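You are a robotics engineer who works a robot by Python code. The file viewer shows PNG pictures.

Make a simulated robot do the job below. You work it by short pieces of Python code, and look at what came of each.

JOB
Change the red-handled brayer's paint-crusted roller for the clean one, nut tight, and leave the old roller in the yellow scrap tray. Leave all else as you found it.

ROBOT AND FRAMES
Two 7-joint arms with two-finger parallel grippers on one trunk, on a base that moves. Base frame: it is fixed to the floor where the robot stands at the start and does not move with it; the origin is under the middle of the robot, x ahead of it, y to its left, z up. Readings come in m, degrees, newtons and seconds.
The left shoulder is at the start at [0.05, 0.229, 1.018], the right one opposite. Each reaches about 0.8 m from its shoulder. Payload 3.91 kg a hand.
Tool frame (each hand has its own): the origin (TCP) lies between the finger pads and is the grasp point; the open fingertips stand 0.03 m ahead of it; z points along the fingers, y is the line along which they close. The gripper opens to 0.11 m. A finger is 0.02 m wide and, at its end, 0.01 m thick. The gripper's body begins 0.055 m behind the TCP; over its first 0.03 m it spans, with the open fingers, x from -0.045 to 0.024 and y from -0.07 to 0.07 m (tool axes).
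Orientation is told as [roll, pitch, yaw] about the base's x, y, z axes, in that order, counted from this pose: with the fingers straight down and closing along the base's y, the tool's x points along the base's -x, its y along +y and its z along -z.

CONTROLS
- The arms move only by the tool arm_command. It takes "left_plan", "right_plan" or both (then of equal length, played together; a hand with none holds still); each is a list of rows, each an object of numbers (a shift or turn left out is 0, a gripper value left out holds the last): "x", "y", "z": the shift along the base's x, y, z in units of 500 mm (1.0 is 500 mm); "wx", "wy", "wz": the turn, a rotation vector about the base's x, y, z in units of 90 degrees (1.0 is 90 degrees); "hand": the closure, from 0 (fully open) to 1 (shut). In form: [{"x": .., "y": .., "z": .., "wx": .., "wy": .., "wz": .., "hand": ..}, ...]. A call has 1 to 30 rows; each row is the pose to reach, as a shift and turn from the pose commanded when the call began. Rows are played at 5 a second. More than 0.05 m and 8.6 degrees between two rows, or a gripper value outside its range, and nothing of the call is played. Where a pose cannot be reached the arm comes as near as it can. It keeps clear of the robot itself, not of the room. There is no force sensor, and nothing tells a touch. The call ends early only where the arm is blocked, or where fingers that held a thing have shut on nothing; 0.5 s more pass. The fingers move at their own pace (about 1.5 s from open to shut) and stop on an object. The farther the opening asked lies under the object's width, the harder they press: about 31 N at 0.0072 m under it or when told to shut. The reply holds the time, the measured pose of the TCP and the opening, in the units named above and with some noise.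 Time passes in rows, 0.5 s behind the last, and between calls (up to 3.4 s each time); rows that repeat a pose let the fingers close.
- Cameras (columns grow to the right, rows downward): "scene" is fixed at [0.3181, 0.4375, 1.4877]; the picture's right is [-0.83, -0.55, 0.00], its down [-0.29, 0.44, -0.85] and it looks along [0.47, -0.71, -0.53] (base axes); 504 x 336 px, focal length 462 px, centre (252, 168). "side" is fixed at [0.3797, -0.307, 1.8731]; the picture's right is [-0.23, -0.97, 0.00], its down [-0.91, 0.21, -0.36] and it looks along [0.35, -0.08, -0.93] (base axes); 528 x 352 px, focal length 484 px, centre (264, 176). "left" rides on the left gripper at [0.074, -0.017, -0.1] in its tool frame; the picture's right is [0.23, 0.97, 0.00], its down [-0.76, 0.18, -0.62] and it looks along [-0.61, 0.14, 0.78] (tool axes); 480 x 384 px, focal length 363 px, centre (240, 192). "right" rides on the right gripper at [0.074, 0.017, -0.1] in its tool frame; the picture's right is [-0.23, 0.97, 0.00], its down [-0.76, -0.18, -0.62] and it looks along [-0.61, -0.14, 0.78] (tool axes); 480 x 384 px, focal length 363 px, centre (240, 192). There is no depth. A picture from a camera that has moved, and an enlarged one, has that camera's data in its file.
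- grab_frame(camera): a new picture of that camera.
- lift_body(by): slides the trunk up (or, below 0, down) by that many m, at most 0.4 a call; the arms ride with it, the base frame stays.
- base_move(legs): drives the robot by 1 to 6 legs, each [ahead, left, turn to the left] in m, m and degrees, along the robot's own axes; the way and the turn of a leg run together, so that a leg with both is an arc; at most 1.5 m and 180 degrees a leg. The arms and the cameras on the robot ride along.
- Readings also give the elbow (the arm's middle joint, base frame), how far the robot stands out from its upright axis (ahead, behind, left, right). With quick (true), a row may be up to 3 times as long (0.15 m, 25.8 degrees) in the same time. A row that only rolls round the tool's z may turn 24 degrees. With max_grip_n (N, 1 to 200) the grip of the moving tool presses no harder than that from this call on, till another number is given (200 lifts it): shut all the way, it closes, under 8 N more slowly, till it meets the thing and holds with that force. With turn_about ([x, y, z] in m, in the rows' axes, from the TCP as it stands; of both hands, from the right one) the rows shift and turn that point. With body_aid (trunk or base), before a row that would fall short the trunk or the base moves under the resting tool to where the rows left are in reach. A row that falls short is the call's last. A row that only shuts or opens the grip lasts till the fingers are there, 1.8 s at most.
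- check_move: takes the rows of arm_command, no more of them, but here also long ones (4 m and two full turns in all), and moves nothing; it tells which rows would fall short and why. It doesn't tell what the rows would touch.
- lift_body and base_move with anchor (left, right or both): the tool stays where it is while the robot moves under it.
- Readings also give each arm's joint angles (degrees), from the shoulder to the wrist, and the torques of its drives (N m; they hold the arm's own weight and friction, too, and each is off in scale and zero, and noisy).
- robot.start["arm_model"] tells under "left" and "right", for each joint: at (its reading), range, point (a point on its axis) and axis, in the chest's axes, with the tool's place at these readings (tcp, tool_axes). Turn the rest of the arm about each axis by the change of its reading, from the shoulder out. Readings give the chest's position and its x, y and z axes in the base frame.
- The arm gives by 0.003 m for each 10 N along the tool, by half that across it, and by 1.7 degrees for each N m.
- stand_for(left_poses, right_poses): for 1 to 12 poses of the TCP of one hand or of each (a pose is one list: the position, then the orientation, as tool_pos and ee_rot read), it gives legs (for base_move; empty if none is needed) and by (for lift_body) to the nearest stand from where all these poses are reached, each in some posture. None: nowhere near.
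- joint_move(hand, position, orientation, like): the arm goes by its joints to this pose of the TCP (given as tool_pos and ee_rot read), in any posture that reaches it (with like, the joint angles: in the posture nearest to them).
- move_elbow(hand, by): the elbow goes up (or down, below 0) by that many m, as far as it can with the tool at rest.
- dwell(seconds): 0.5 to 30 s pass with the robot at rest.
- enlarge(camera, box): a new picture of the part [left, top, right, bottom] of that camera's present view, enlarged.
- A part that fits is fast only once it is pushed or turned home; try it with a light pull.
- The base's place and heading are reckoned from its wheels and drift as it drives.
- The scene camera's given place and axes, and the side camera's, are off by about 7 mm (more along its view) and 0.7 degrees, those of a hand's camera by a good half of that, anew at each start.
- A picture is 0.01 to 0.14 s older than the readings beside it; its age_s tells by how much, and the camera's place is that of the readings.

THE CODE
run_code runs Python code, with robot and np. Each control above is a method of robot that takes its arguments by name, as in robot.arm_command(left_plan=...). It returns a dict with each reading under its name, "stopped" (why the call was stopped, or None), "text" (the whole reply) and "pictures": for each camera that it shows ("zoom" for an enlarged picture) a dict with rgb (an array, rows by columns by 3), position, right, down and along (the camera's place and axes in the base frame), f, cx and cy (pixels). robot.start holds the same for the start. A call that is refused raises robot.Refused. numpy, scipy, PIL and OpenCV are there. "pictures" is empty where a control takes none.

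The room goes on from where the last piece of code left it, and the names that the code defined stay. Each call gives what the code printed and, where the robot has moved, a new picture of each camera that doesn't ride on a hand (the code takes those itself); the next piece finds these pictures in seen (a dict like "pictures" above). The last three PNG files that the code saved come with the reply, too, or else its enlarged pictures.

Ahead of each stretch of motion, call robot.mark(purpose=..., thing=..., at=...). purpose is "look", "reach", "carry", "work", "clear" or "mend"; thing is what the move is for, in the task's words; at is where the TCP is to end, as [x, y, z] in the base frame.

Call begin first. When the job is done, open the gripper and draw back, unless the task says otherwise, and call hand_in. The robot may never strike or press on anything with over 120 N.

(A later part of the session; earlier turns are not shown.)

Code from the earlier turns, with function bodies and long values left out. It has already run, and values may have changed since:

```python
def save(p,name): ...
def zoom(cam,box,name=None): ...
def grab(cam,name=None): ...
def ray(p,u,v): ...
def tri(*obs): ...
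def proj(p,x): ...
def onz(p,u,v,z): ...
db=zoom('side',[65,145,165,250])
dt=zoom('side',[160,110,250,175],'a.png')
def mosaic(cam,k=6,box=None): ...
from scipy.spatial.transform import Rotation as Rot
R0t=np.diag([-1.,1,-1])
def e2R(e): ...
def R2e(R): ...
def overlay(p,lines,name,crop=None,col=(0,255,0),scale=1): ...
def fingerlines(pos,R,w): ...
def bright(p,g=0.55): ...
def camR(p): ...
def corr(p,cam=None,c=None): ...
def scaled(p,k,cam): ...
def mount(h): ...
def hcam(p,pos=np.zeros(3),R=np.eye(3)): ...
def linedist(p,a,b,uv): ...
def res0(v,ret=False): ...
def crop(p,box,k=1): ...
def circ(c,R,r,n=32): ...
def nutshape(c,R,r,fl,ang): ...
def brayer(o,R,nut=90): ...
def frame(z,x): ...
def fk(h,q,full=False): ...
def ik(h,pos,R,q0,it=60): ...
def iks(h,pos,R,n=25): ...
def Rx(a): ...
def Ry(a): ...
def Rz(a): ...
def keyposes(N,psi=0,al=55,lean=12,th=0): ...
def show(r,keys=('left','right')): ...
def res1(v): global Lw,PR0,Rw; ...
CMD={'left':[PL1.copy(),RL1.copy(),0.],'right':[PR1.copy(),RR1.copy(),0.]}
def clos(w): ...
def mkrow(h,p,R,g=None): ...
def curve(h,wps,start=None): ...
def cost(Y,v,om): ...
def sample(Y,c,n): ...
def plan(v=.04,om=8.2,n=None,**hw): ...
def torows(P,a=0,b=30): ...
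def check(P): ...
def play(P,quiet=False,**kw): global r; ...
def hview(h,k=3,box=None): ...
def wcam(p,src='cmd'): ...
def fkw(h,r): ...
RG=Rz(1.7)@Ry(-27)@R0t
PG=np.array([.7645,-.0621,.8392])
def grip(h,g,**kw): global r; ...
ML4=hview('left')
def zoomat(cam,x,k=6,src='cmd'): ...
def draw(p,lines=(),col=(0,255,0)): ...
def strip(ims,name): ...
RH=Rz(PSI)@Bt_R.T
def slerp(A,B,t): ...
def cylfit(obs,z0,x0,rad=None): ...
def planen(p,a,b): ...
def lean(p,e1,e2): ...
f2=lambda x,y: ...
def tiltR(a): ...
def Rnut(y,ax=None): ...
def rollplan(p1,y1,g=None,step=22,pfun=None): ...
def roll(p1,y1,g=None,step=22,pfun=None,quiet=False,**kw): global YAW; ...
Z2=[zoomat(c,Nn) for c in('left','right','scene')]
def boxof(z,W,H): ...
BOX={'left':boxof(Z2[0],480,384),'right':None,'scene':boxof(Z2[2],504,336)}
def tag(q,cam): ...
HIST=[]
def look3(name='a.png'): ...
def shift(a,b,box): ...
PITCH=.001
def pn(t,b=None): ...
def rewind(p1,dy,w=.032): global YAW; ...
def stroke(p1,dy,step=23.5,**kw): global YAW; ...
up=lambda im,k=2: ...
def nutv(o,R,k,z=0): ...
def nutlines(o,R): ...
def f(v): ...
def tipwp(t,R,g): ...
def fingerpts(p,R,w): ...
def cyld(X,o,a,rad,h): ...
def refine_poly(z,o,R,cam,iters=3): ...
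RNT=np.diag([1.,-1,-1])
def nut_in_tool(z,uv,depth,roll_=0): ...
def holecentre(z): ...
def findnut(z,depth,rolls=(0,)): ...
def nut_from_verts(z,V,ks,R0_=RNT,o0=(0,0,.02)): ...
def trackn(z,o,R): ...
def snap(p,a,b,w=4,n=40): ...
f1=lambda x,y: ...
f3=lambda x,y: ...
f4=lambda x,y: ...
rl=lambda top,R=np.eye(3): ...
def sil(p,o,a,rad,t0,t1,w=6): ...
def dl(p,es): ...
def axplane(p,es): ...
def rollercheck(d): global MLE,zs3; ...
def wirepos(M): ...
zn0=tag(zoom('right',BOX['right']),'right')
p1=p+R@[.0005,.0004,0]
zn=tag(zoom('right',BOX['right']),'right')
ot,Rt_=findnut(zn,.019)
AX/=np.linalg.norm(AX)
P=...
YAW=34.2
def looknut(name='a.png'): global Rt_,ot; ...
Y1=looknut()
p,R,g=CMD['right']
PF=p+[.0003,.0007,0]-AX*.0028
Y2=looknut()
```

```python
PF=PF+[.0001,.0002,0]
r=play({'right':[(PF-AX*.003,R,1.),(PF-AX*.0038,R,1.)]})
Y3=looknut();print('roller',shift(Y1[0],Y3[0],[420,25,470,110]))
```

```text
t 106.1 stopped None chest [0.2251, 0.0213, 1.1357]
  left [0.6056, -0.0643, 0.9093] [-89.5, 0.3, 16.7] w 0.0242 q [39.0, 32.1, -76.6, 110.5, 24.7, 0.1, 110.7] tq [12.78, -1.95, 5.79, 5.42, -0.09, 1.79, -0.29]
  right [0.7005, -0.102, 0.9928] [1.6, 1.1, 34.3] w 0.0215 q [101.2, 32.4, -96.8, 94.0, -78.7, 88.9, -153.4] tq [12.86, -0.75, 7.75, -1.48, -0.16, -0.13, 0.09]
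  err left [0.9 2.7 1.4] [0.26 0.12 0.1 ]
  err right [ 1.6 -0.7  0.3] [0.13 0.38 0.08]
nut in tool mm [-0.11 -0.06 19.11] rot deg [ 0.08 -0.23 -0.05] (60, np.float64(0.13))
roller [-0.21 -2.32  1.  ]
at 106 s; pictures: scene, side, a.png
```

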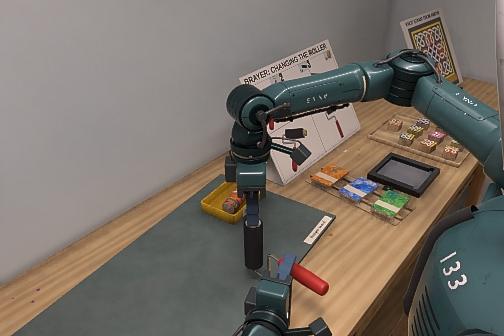

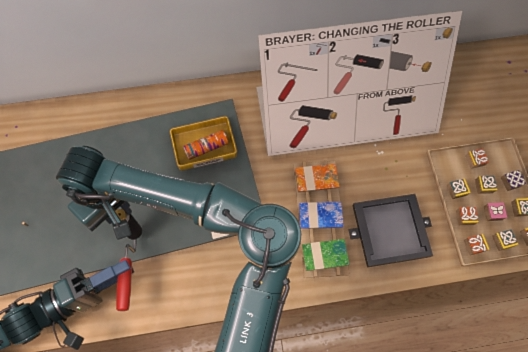

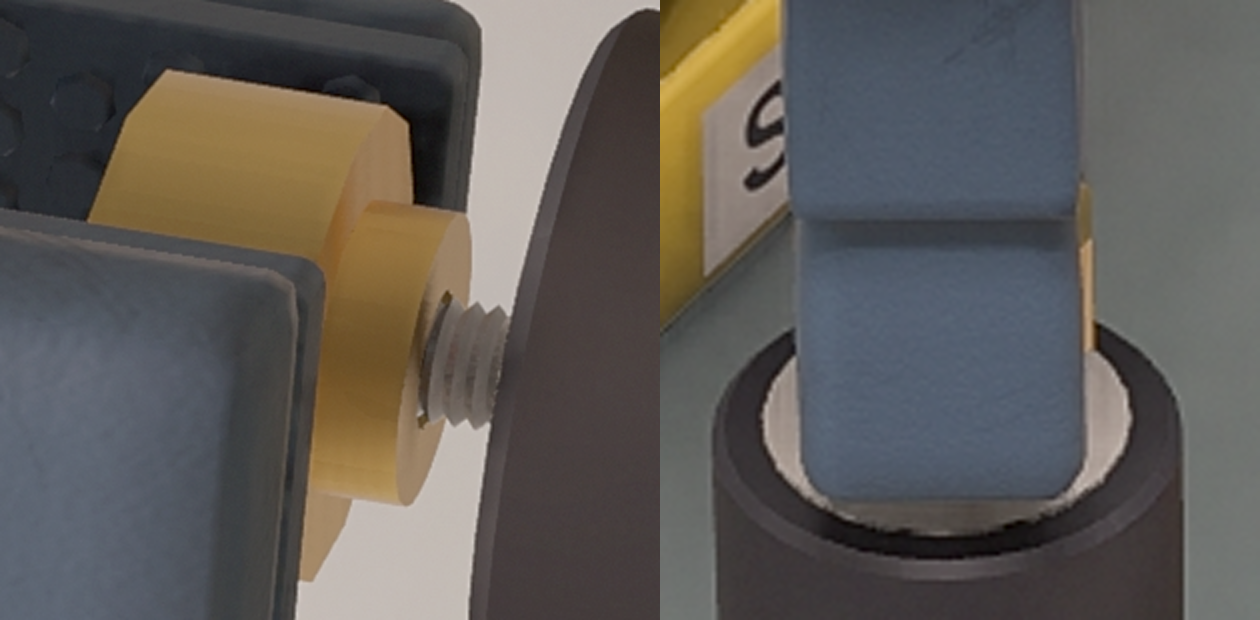

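```python
PS=PF-AX*.0038+[-.0004,0,0];TIN=0.
def ps(t):return PS-AX*PITCH*t/360
r=roll(ps(120),YAW-120,step=12);TIN=120.
Y4=looknut();print('roller',shift(Y1[0],Y4[0],[420,25,470,110]))
```

```text
t 108.8 stopped None chest [0.2248, 0.0216, 1.1363]
  left [0.6037, -0.0666, 0.9083] [-89.5, 0.2, 16.7] w 0.0242 q [38.9, 32.2, -76.4, 110.7, 24.6, -0.2, 110.6] tq [14.0, -1.71, 6.62, 5.3, -0.1, 2.12, -0.28]
  right [0.6997, -0.101, 0.9936] [-1.5, 0.7, -85.7] w 0.0215 q [107.3, 31.4, -104.9, 94.3, -74.1, 83.8, -34.1] tq [12.65, -1.02, 7.61, -1.54, 0.23, -0.1, 0.03]
  err left [-1.   0.4  0.4] [0.29 0.02 0.1 ]
  err right [1.2 0.3 1.4] [0.02 0.12 0.11]
nut in tool mm [-0.15 -0.08 19.11] rot deg [-0.16  0.2  -0.1 ] (60, np.float64(0.19))
roller [-1.03 -1.16  0.99]
at 109 s; pictures: scene, side, a.png
```

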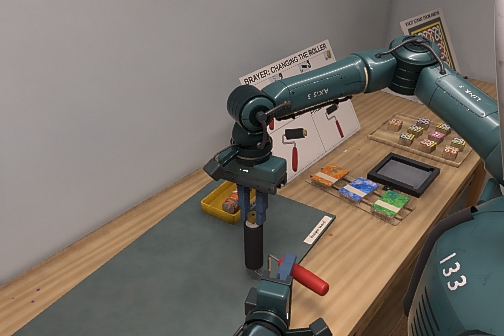

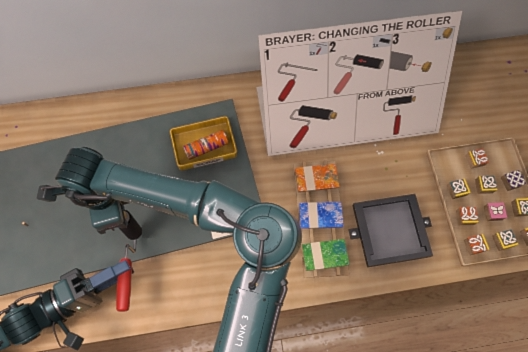

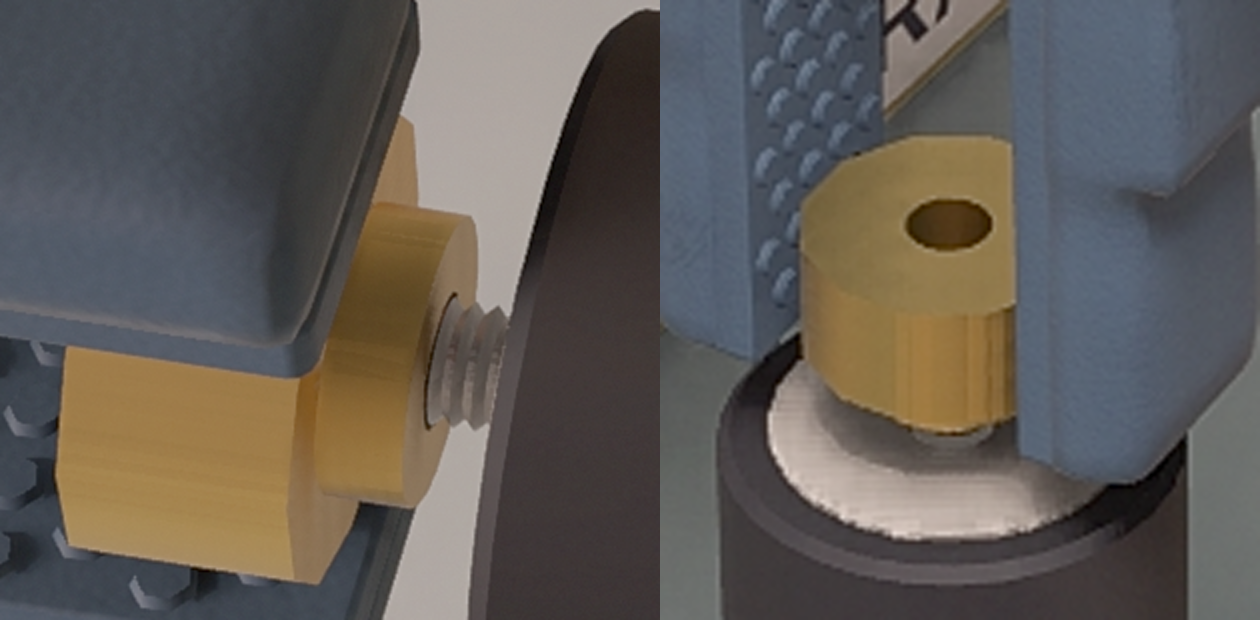

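```python
PS=PS+AX*.0004+[-.0002,0,0]
r=roll(ps(300),YAW-180,step=22);TIN=300.
Y5=looknut();print('roller',shift(Y1[0],Y5[0],[420,25,470,110]),'nut',shift(Y4[0],Y5[0],[172,240,365,330]))
```

```text
t 111.2 stopped None chest [0.2252, 0.021, 1.1368]
  left [0.6039, -0.0669, 0.9087] [-89.6, 0.1, 16.7] w 0.0242 q [38.9, 32.1, -76.6, 110.4, 24.5, 0.3, 110.5] tq [13.39, -1.65, 6.39, 5.18, -0.04, 1.89, -0.18]
  right [0.6995, -0.1012, 0.9938] [1.3, -0.6, 94.5] w 0.0215 q [120.4, 26.3, -123.5, 94.6, -61.5, 71.4, 140.8] tq [12.89, -1.0, 6.48, -2.61, 0.01, -0.05, 0.13]
  err left [-0.8  0.1  0.8] [ 0.22 -0.1   0.11]
  err right [1.2 0.1 1.7] [-0.07 -0.09  0.31]
nut in tool mm [-0.13 -0.08 19.13] rot deg [ 0.02 -0.32 -0.25] (60, np.float64(0.14))
roller [-0.91 -1.59  0.99] nut [4.4  1.81 0.99]
at 111 s; pictures: scene, side, a.png
```

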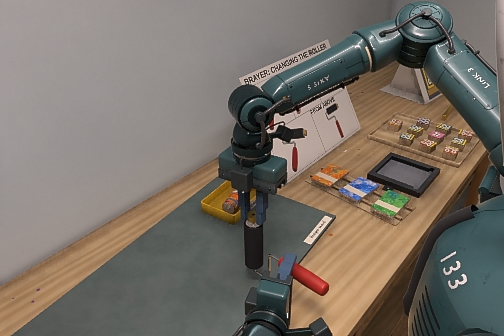

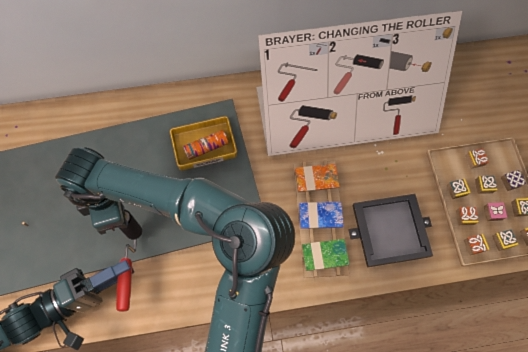

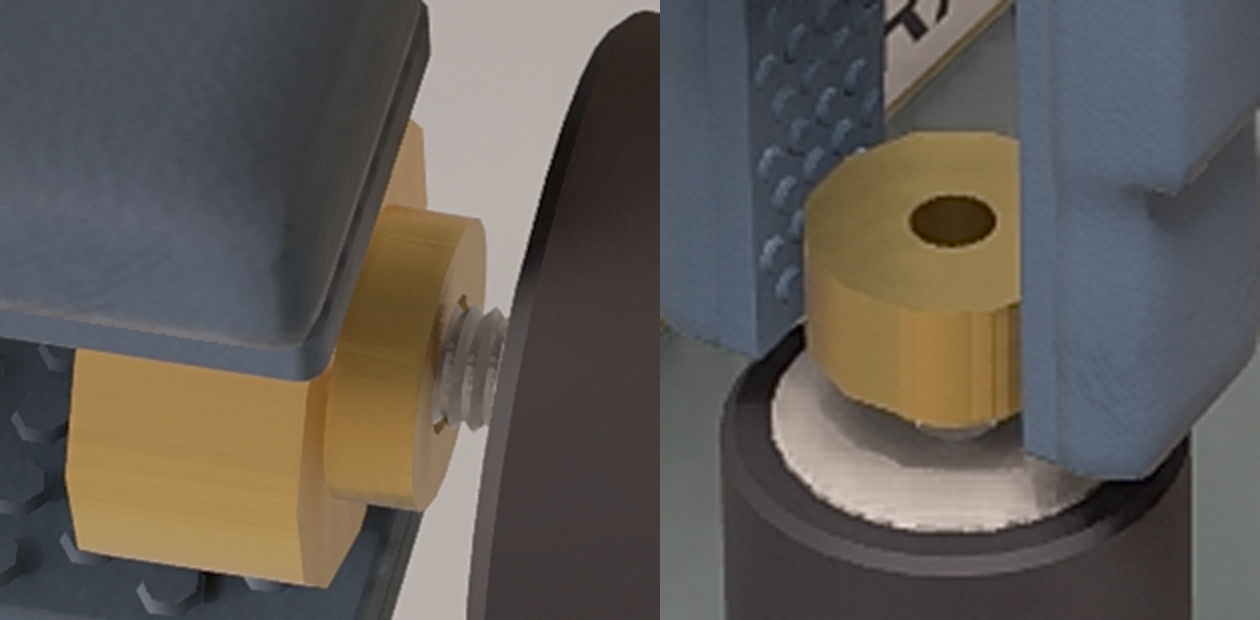

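```python
r=rewind(ps(TIN),300);show(r,['right'])
Y6=looknut()
```

```text
t 114.8 stopped None chest [0.2255, 0.0193, 1.1368]
  right [0.6991, -0.1027, 0.9923] [1.3, 0.8, 34.4] w 0.0317 q [101.2, 32.6, -96.8, 94.6, -79.2, 88.7, -153.1] tq [12.99, -0.79, 7.31, -1.0, 0.17, -0.05, 0.03]
nut in tool mm [-0.01  0.04 18.63] rot deg [-0.2  -0.08 -0.2 ] (60, np.float64(0.09))
at 115 s; pictures: scene, side, a.png
```

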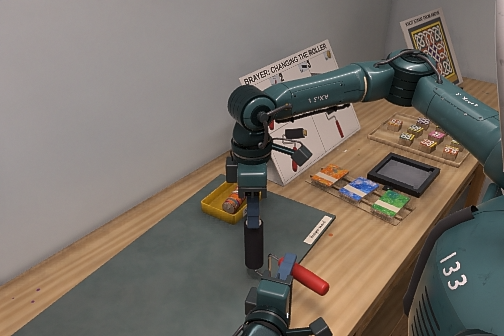

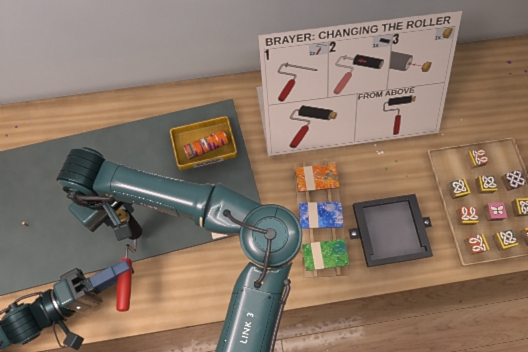

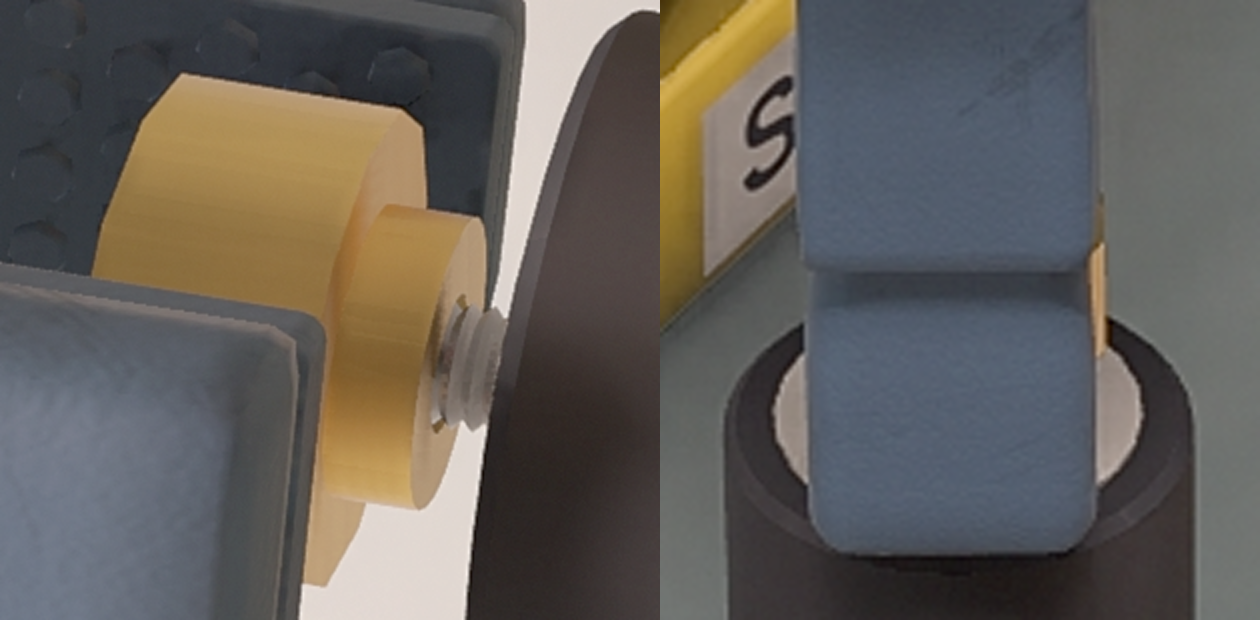

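```python
r=stroke(ps(TIN+300),-300,quiet=True);TIN+=300
Ya=tag(zoom('left',BOX['left']),'left');print('roller',shift(Y1[0],Ya,[420,25,470,110]),'nut',shift(Y5[0],Ya,[176,242,369,332]))
r=rewind(ps(TIN),300);ot,Rt_=findnut(tag(zoom('right',BOX['right']),'right'),.019)
assert np.abs(ot[:2]).max()<.001
r=stroke(ps(TIN+300),-300);TIN+=300
Y7=looknut();print('roller',shift(Y1[0],Y7[0],[420,25,470,110]),'nut',shift(Y5[0],Y7[0],[176,242,369,332]))
```

```text
roller [-3.1  -0.11  0.99] nut [7.92 3.03 0.91]
nut in tool mm [-0.36 -0.22 18.68] rot deg [-0.38 -0.13  0.27] (60, np.float64(0.11))
t 126.7 stopped None chest [0.2253, 0.0216, 1.1368]
  left [0.6044, -0.0661, 0.9079] [-89.5, 0.4, 16.7] w 0.0242 q [38.9, 32.1, -76.6, 110.5, 24.7, 0.2, 110.7] tq [14.23, -1.2, 5.47, 4.85, -0.09, 1.73, -0.3]
  right [0.6993, -0.1013, 0.9904] [1.4, -0.7, 94.1] w 0.0214 q [118.8, 27.1, -121.5, 94.6, -63.2, 72.5, 141.8] tq [12.26, -0.91, 6.82, -2.48, 0.07, 0.03, 0.09]
  err left [-0.3  0.9  0. ] [0.23 0.22 0.1 ]
  err right [ 1.1 -0.1 -0. ] [ 0.02  0.02 -0.09]
nut in tool mm [-0.28 -0.1  18.68] rot deg [-0.2  -0.19 -0.05] (60, np.float64(0.11))
roller [-3.73 -0.58  0.99] nut [16.11  2.99  0.95]
at 127 s; pictures: scene, side, a.png
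```

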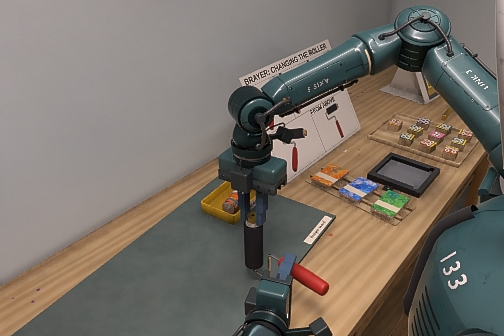

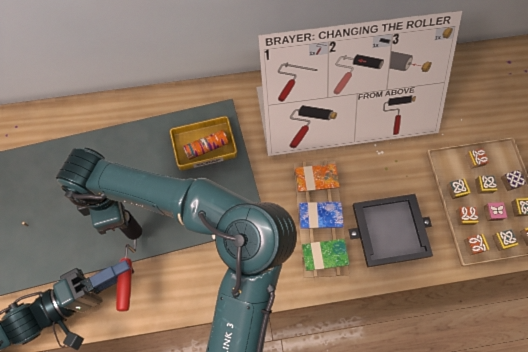

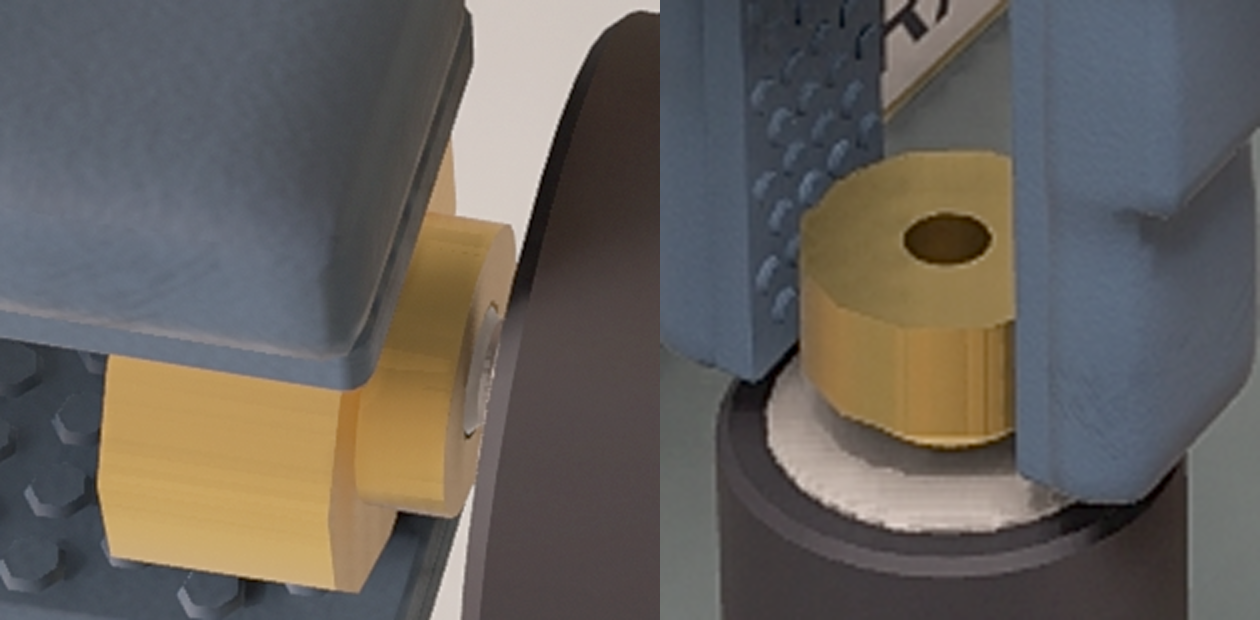

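```python
r=rewind(ps(TIN),300)
r=stroke(ps(TIN+300),-300);TIN+=300
Ya=tag(zoom('left',BOX['left']),'left');print('roller',shift(Y1[0],Ya,[420,25,470,110]),'nut',shift(Y5[0],Ya,[176,242,369,332]))
r=rewind(ps(TIN),300)
Y8=looknut()
```

```text
t 134.5 stopped None chest [0.2259, 0.0202, 1.1359]
  left [0.6043, -0.0662, 0.9079] [-89.6, 0.3, 16.7] w 0.0242 q [38.9, 32.1, -76.5, 110.6, 24.7, 0.0, 110.7] tq [13.23, -0.74, 5.56, 5.09, -0.15, 1.76, -0.34]
  right [0.6996, -0.1019, 0.99] [1.3, -0.8, 94.1] w 0.0218 q [118.5, 27.3, -121.3, 94.7, -63.5, 72.5, 142.0] tq [13.39, -0.85, 6.71, -2.44, -0.11, -0.3, 0.1]
  err left [-0.4  0.8  0. ] [0.17 0.09 0.1 ]
  err right [ 1.4 -0.7  0.4] [ 0.13 -0.08 -0.09]
roller [-3.96 -1.76  0.99] nut [24.16  4.04  0.84]
nut in tool mm [ 0.34  0.43 18.47] rot deg [-0.08 -0.19  1.14] (60, np.float64(0.06))
at 138 s; pictures: scene, side, a.png
```

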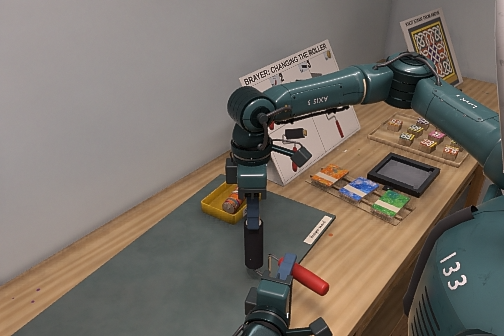

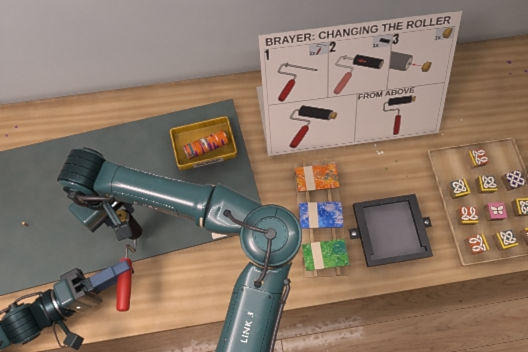

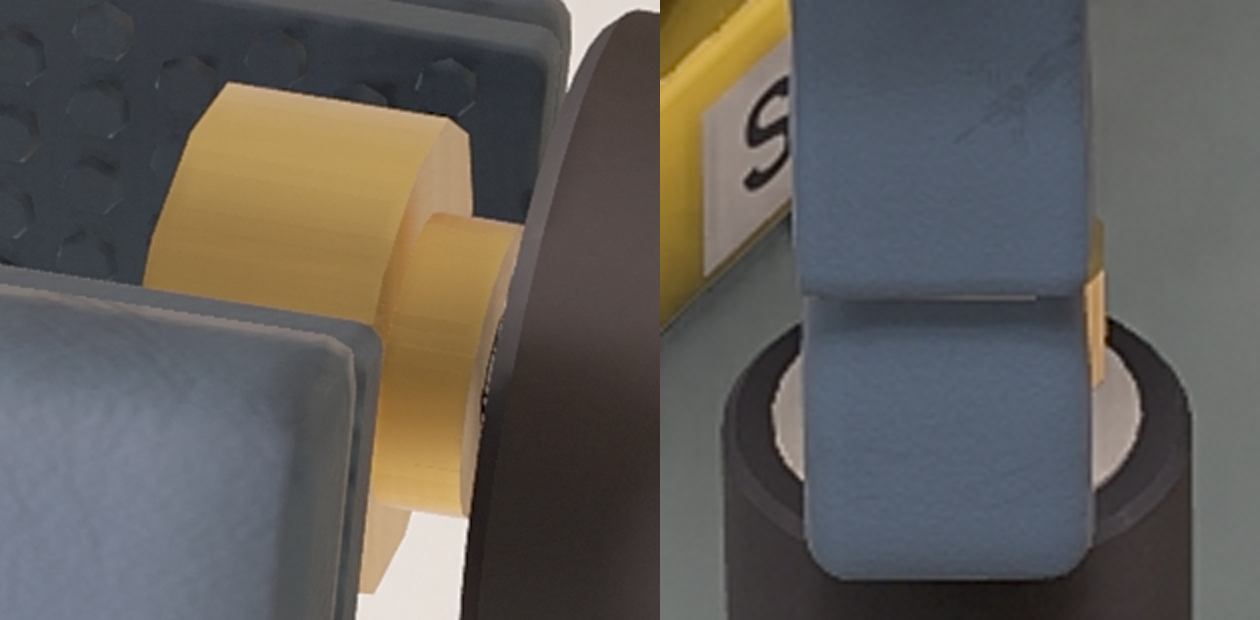

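```python
grip('right',1.)
def feel():
    global ot,Rt_
    z=tag(zoom('right',BOX['right']),'right');ot,Rt_=findnut(z,ot[2],(-10,-5,0,5,10,15))
    lag=np.degrees(Rot.from_matrix(Rt_@RNT.T).as_rotvec())[2];tq=r['right_joint torques'][6]
    print('  in',TIN,'tq7',tq,'w',r['right_gripper_width'],'yaw err',round((r['right_ee_rot'][2]-YAW+180)%360-180,2),'left',r['left_ee_rot'],r['left_joint torques'])
    return lag,tq
lag0,_=feel()
while TIN<1490:
    r=roll(ps(TIN+25),YAW-25,step=25,quiet=True);TIN+=25
    lag,tq=feel()
    if abs(lag-lag0)>1.5 or abs(tq-.1)>.13:break
Y9=looknut()
```

```text
grip right 0.0215 t 139.1 None err [ 1.2 -0.5 -0.2]
nut in tool mm [ 0.43 -0.1  18.61] rot deg [-0.11 -0.38  0.86] (60, np.float64(0.07))
  in 1200.0 tq7 0.08 w 0.0215 yaw err 0.0 left [-89.6, 0.3, 16.7] [13.57, -0.92, 5.81, 5.27, -0.06, 1.8, -0.22]
nut in tool mm [ 0.47 -0.09 18.55] rot deg [-0.09 -0.25  0.99] (60, np.float64(0.17))
  in 1225.0 tq7 0.13 w 0.0214 yaw err -0.1 left [-89.6, 0.3, 16.7] [13.53, -0.84, 5.77, 5.07, 0.01, 1.98, -0.19]
nut in tool mm [ 0.47 -0.1  18.54] rot deg [-0.12 -0.22  1.06] (60, np.float64(0.15))
  in 1250.0 tq7 0.07 w 0.0214 yaw err -0.1 left [-89.7, 0.1, 16.7] [13.84, -0.46, 6.57, 4.78, -0.02, 1.65, -0.14]
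nut in tool mm [ 0.47 -0.09 18.52] rot deg [-0.16 -0.2   0.96] (60, np.float64(0.21))
  in 1275.0 tq7 0.14 w 0.0214 yaw err 0.0 left [-89.6, 0.3, 16.8] [13.45, -0.98, 6.52, 5.11, 0.01, 1.71, -0.14]
nut in tool mm [ 0.41 -0.11 18.6 ] rot deg [-0.23 -0.22  0.88] (59, np.float64(0.18))
  in 1300.0 tq7 0.08 w 0.0214 yaw err 0.1 left [-89.5, 0.4, 16.8] [14.79, -1.64, 6.02, 5.47, -0.01, 2.03, -0.22]
nut in tool mm [ 0.44 -0.09 18.54] rot deg [-0.11  0.01  0.86] (60, np.float64(0.13))
  in 1325.0 tq7 0.15 w 0.0214 yaw err 0.2 left [-89.5, 0.5, 16.8] [15.09, -1.64, 6.09, 5.86, -0.1, 2.29, -0.32]
nut in tool mm [ 0.41 -0.09 18.59] rot deg [-0.02  0.04  0.79] (60, np.float64(0.06))
  in 1350.0 tq7 0.04 w 0.0214 yaw err 0.1 left [-89.6, 0.2, 16.8] [14.99, -1.87, 5.92, 5.43, 0.0, 2.0, -0.23]
nut in tool mm [ 0.38 -0.09 18.64] rot deg [0.06 0.   0.91] (59, np.float64(0.15))
  in 1375.0 tq7 0.05 w 0.0214 yaw err 0.1 left [-89.5, 0.4, 16.9] [14.6, -2.36, 5.54, 5.32, -0.05, 2.21, -0.28]
nut in tool mm [ 0.39 -0.09 18.61] rot deg [ 0.04 -0.01  0.84] (60, np.float64(0.14))
  in 1400.0 tq7 0.11 w 0.0214 yaw err 0.0 left [-89.5, 0.3, 16.8] [14.13, -1.35, 5.82, 5.46, -0.06, 2.29, -0.25]
nut in tool mm [ 0.45 -0.07 18.51] rot deg [ 0.04 -0.05  0.68] (60, np.float64(0.21))
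  in 1425.0 tq7 0.17 w 0.0214 yaw err 0.1 left [-89.4, 0.6, 16.8] [12.42, -1.5, 5.29, 5.92, -0.19, 2.1, -0.46]
nut in tool mm [-1.05 -0.01 18.39] rot deg [ 0.21 -0.05 -7.99] (60, np.float64(0.07))
  in 1450.0 tq7 0.31 w 0.022 yaw err 0.1 left [-89.6, 0.3, 16.5] [14.37, -1.84, 5.55, 4.98, -0.03, 1.8, -0.25]
nut in tool mm [-1.03 -0.01 18.38] rot deg [ 0.22 -0.03 -8.  ] (60, np.float64(0.08))
at 147 s; pictures: scene, side, a.png
```

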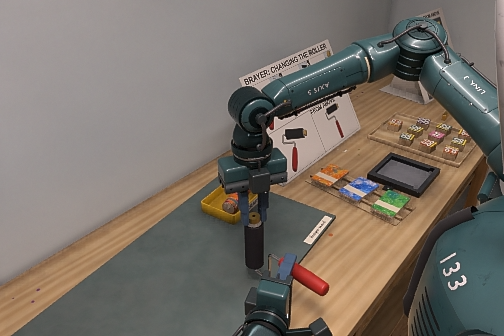

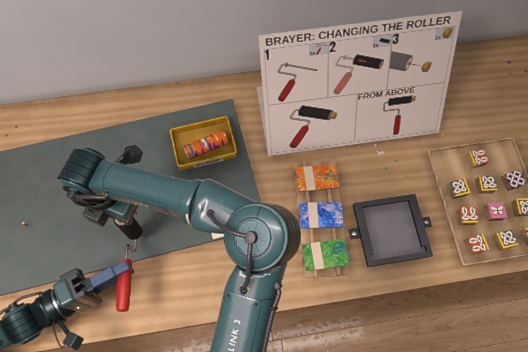

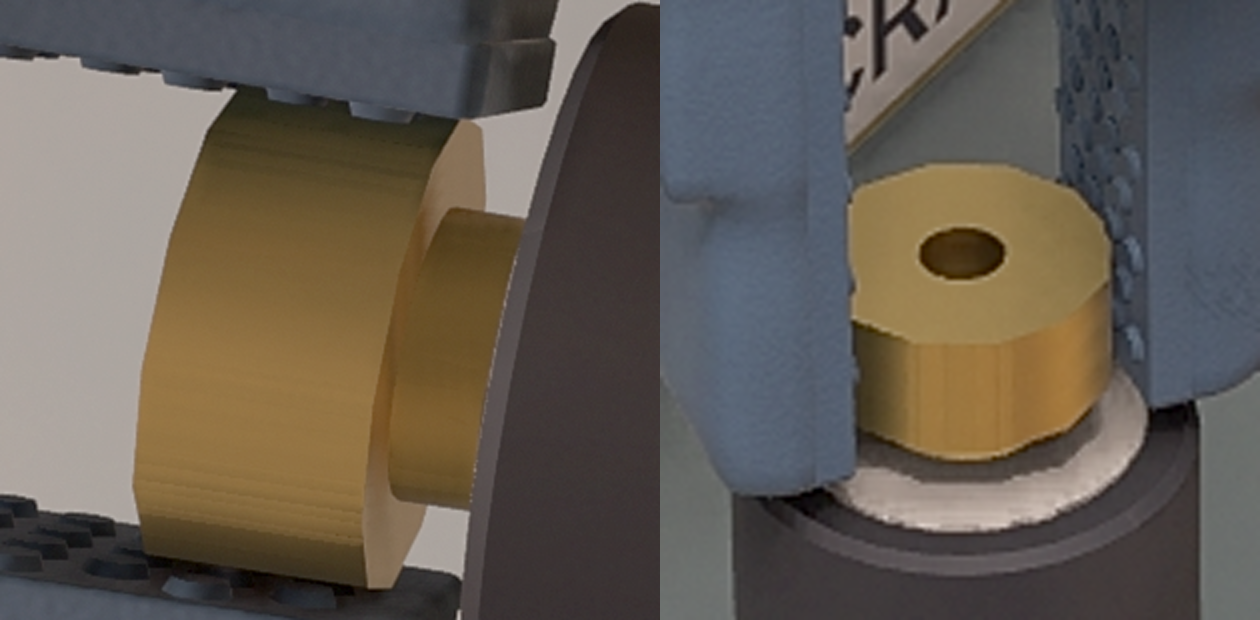

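```python
PEND=ps(TIN)+AX*.0003
r=rewind(PEND,8,w=.03);lag,_=feel()
grip('right',1.,max_grip_n=200);lag0,_=feel()
r=roll(PEND,YAW-7,step=3,quiet=True);lag,tq=feel()
Y10=looknut()
```

```text
nut in tool mm [-0.32 -0.16 18.09] rot deg [ 0.26 -0.26 -0.2 ] (60, np.float64(0.03))
  in 1450.0 tq7 0.07 w 0.0298 yaw err 0.1 left [-89.5, 0.2, 16.8] [14.04, -0.6, 5.92, 4.93, -0.03, 1.79, -0.19]
grip right 0.0213 t 149.1 None err [ 1.4 -1.8 -0.3]
nut in tool mm [-0.75 -0.08 18.24] rot deg [ 0.36 -0.36 -0.13] (60, np.float64(0.2))
  in 1450.0 tq7 0.08 w 0.0213 yaw err 0.1 left [-89.5, 0.2, 16.8] [13.9, -0.64, 5.91, 4.88, -0.03, 1.81, -0.19]
nut in tool mm [-0.58 -0.05 18.13] rot deg [ 0.19 -0.12 -6.41] (60, np.float64(0.21))
  in 1450.0 tq7 0.46 w 0.0217 yaw err 0.4 left [-89.8, 0.3, 16.5] [12.5, -2.03, 5.34, 4.93, -0.12, 1.45, -0.28]
nut in tool mm [-0.65 -0.07 18.23] rot deg [ 0.26 -0.28 -6.34] (60, np.float64(0.16))
at 150 s; pictures: scene, side, a.png
```

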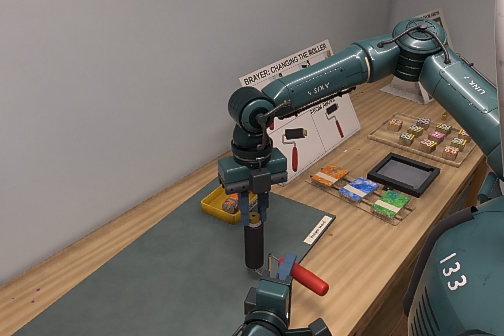

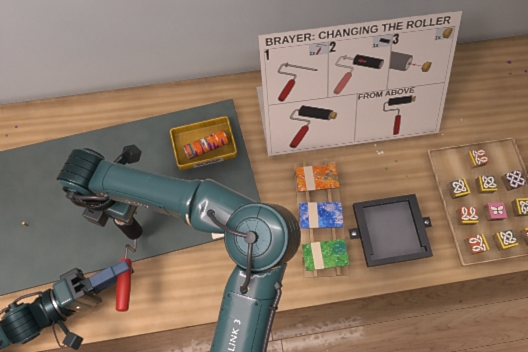

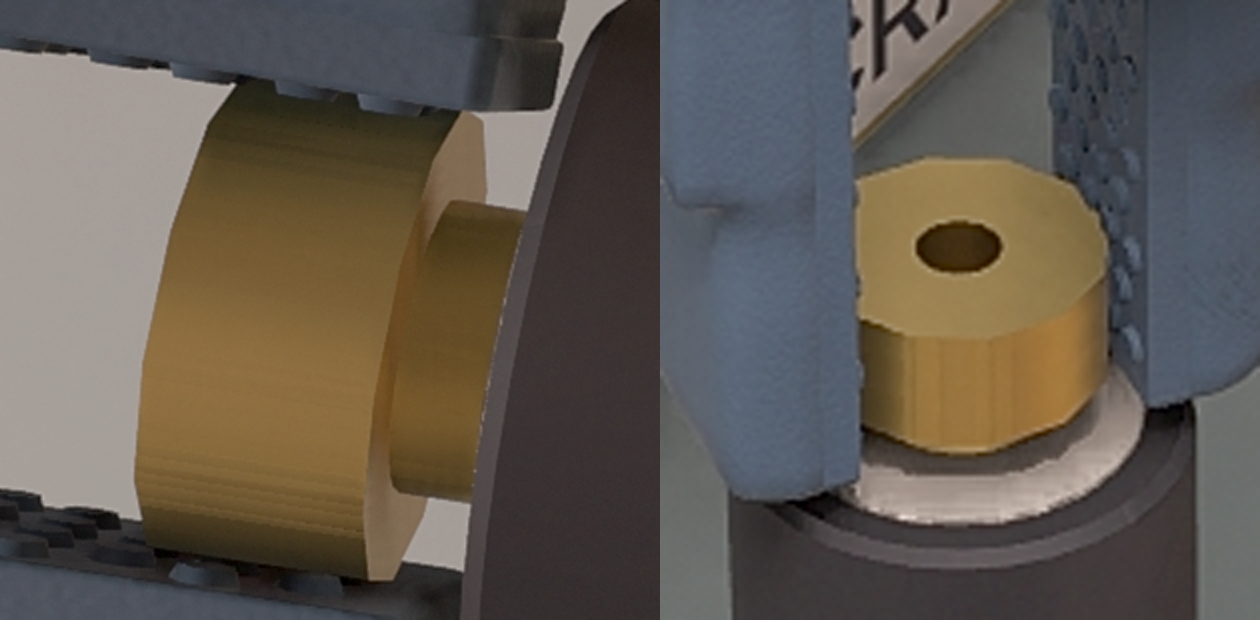

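```python
PARK=np.array([.61,-.24,1.10])
robot.mark(purpose='clear',thing='nut',at=PARK.tolist())
p,R,g=CMD['right'];g=clos(.04)
P=plan(right=[(p+AX*.035,R),(PARK,Rz(YAW+15)@R0t)],v=.04)
P['right']=[(p,R,g)]+[(a_,b_,g) for a_,b_,_ in P['right']]
r=play(P)
Yf=[tag(zoom('left',BOX['left']),'left'),tag(zoom('scene',BOX['scene']),'scene')]
strip([bright(Z2[0],.7)['rgb'][:,200:],bright(Yf[0],.7)['rgb'][:,190:],Yf[1]['rgb']],'a.png')
robot.mark(purpose='carry',thing='red-handled brayer',at=PG.tolist())
P=plan(left=[([.675,-.065,.905],slerp(RG,RH,.3)),(PG+[-.012,0,.035],RG),(PG+[0,0,.008],RG)],v=.03,om=8.2)
r=play(P)
ML20=hview('left')
strip([bright(M,.7)['rgb'][450:860,250:1000] for M in(ML4,ML20)],'b.png')
```

```text
t 152.6 stopped None chest [0.2256, 0.0213, 1.1359]
  left [0.6052, -0.0663, 0.9091] [-89.5, 0.2, 16.7] w 0.0242 q [39.1, 32.2, -76.6, 110.6, 24.7, 0.0, 110.7] tq [13.26, -1.61, 6.04, 4.97, -0.04, 1.77, -0.2]
  right [0.6137, -0.2402, 1.0998] [-0.1, 0.1, 160.4] w 0.0397 q [131.5, 58.7, -110.7, 112.7, -65.0, 96.1, 71.3] tq [8.18, -4.62, 6.79, -2.45, 0.13, -0.02, 0.11]
  err left [0.5 0.7 1.2] [0.29 0.02 0.1 ]
  err right [ 3.7 -0.2 -0.2] [ 0.06 -0.13  0.2 ]
t 155.7 stopped None chest [0.2256, 0.0212, 1.1351]
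  left [0.7651, -0.0595, 0.8477] [0.3, -27.0, 1.5] w 0.0242 q [81.0, -3.4, -100.7, 69.1, 57.5, -72.4, 82.6] tq [21.21, -1.15, 6.72, 0.76, -0.61, 0.2, -0.03]
  right [0.6134, -0.2404, 1.0998] [-0.1, -0.1, 160.3] w 0.0397 q [131.6, 58.6, -110.7, 112.6, -64.8, 96.3, 71.4] tq [8.43, -4.16, 6.89, -2.2, 0.03, -0.15, 0.07]
  err left [0.6 2.6 0.5] [ 0.27  0.01 -0.06]
  err right [ 3.4 -0.4 -0.2] [0.13 0.06 0.1 ]
at 156 s; pictures: scene, side, a.png, b.png
```

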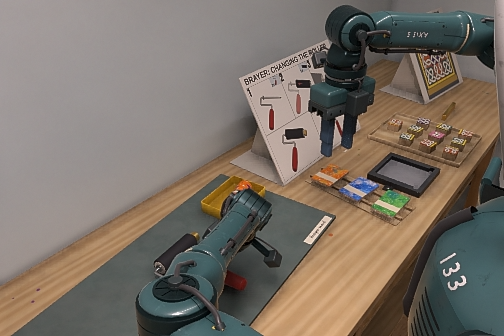

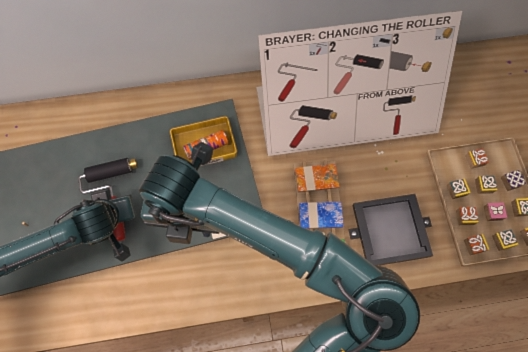

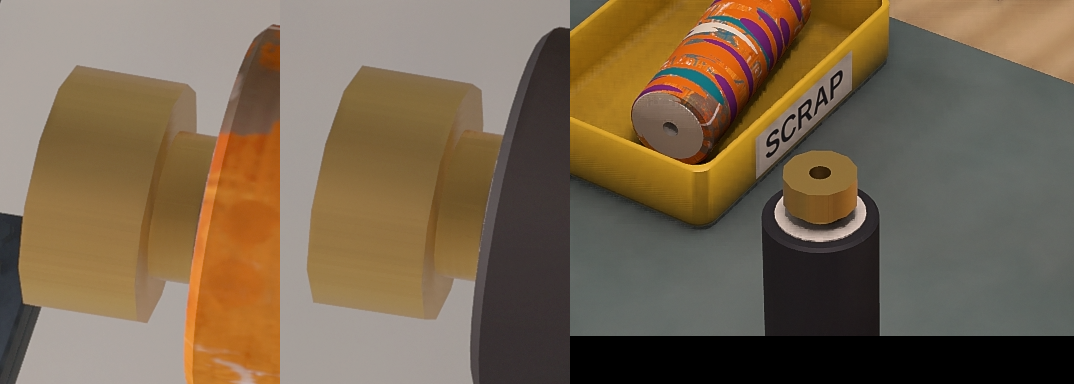

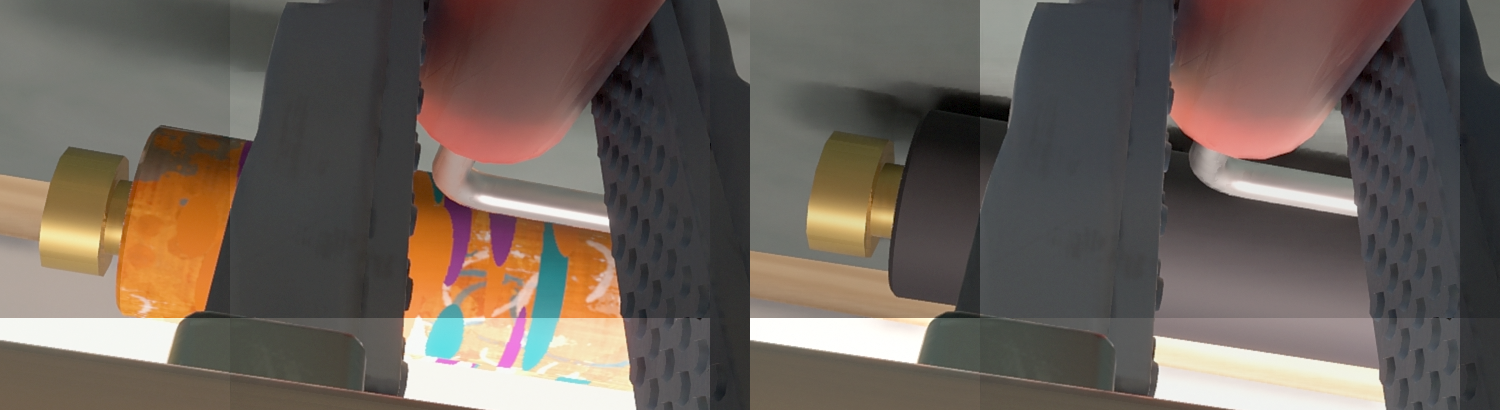

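```python
r=play({'left':[(PG+[0,0,d],RG,1.) for d in(.005,.0025,.0012)]})
LP=np.array([.62,.16,1.06])
robot.mark(purpose='clear',thing='red-handled brayer',at=LP.tolist())
grip('left',clos(.052))
p,R,g=CMD['left']
P=plan(left=[(p-R[:,2]*.05,R,g),(LP,Ry(-20)@R0t,0.)],v=.04)
pr,Rr,gr=CMD['right'];n=len(P['left']);P['right']=[(pr,Rr,gr*(1-(i+1)/n)) for i in range(n)]
r=play(P)
f1_=zoom('side',[65,145,165,250]);f2_=zoom('side',[160,110,250,175]);f3_=zoom('scene',[145,220,255,300])
strip([f1_['rgb'],f2_['rgb'],f3_['rgb']],'a.png')
strip([db['rgb'],dt['rgb'],zoom('scene',[190,165,280,230])['rgb']],'b.png')
```

```text
t 156.8 stopped None chest [0.2252, 0.0212, 1.1351]
  left [0.7646, -0.061, 0.8412] [0.2, -27.6, 1.6] w 0.0242 q [80.4, -3.6, -101.1, 69.1, 56.4, -71.9, 83.5] tq [18.93, -2.22, 5.66, 0.29, -0.27, 0.31, -0.21]
  right [0.6118, -0.2407, 1.0994] [-0.1, -0.1, 160.3] w 0.0397 q [131.6, 58.6, -110.7, 112.6, -64.8, 96.3, 71.4] tq [8.7, -4.15, 6.9, -2.17, 0.04, -0.1, 0.09]
  err left [0.1 1.1 0.8] [ 0.19 -0.59 -0.01]
  err right [ 1.8 -0.7 -0.6] [0.13 0.06 0.1 ]
grip left 0.0523 t 157.6 None err [ 0.2  1.3 -0.1]
t 160.2 stopped None chest [0.2254, 0.0211, 1.1357]
  left [0.6204, 0.1603, 1.0625] [0.0, -20.2, -0.3] w 0.1095 q [100.1, 44.1, -78.7, 126.4, 86.7, -97.6, 81.2] tq [15.01, -1.2, 5.32, -1.42, -0.18, -0.05, -0.07]
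  right [0.6122, -0.2403, 1.099] [-0.1, 0.2, 160.2] w 0.1102 q [131.4, 58.6, -110.7, 112.8, -65.1, 96.2, 71.5] tq [8.77, -4.84, 6.81, -2.29, 0.04, -0.09, 0.11]
  err left [0.4 0.3 2.5] [-0.  -0.2 -0.3]
  err right [ 2.2 -0.3 -1. ] [ 0.03 -0.22  0.  ]
at 160 s; pictures: scene, side, a.png, b.png
```

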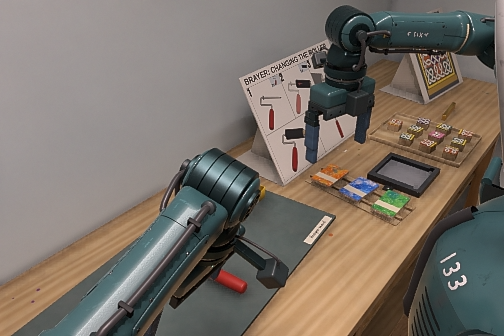

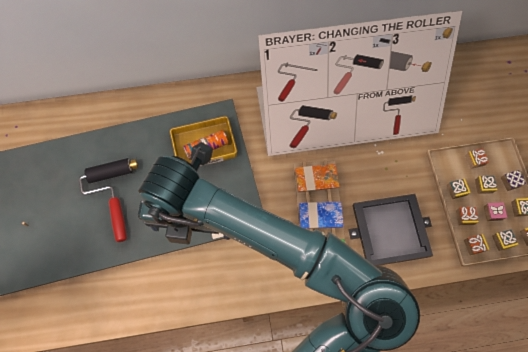

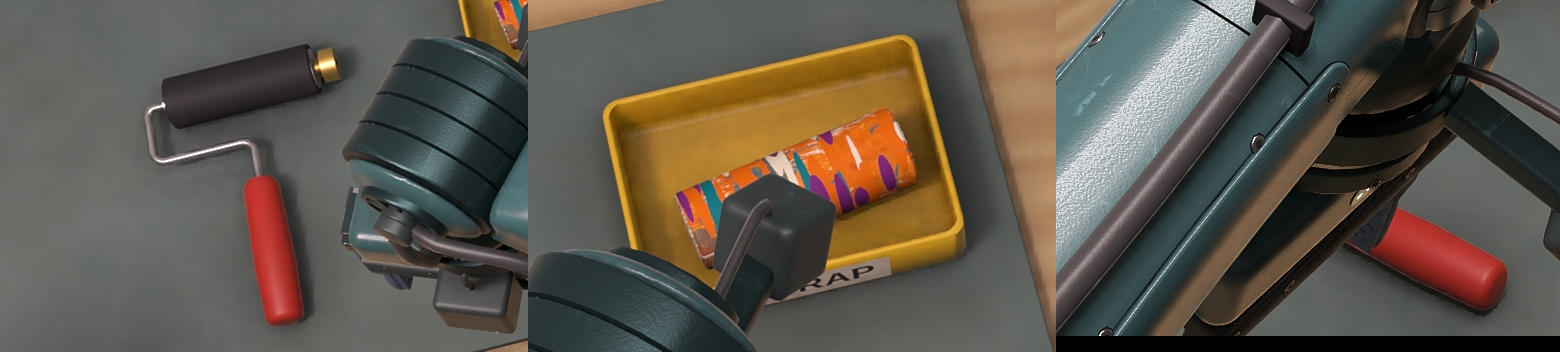

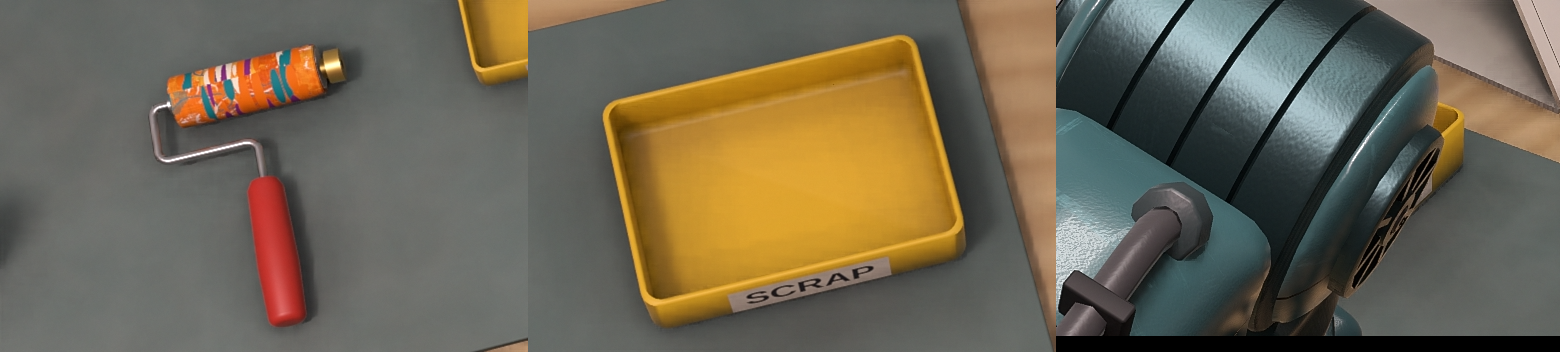

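Request:
hand_in()

```text
Handed in.
```

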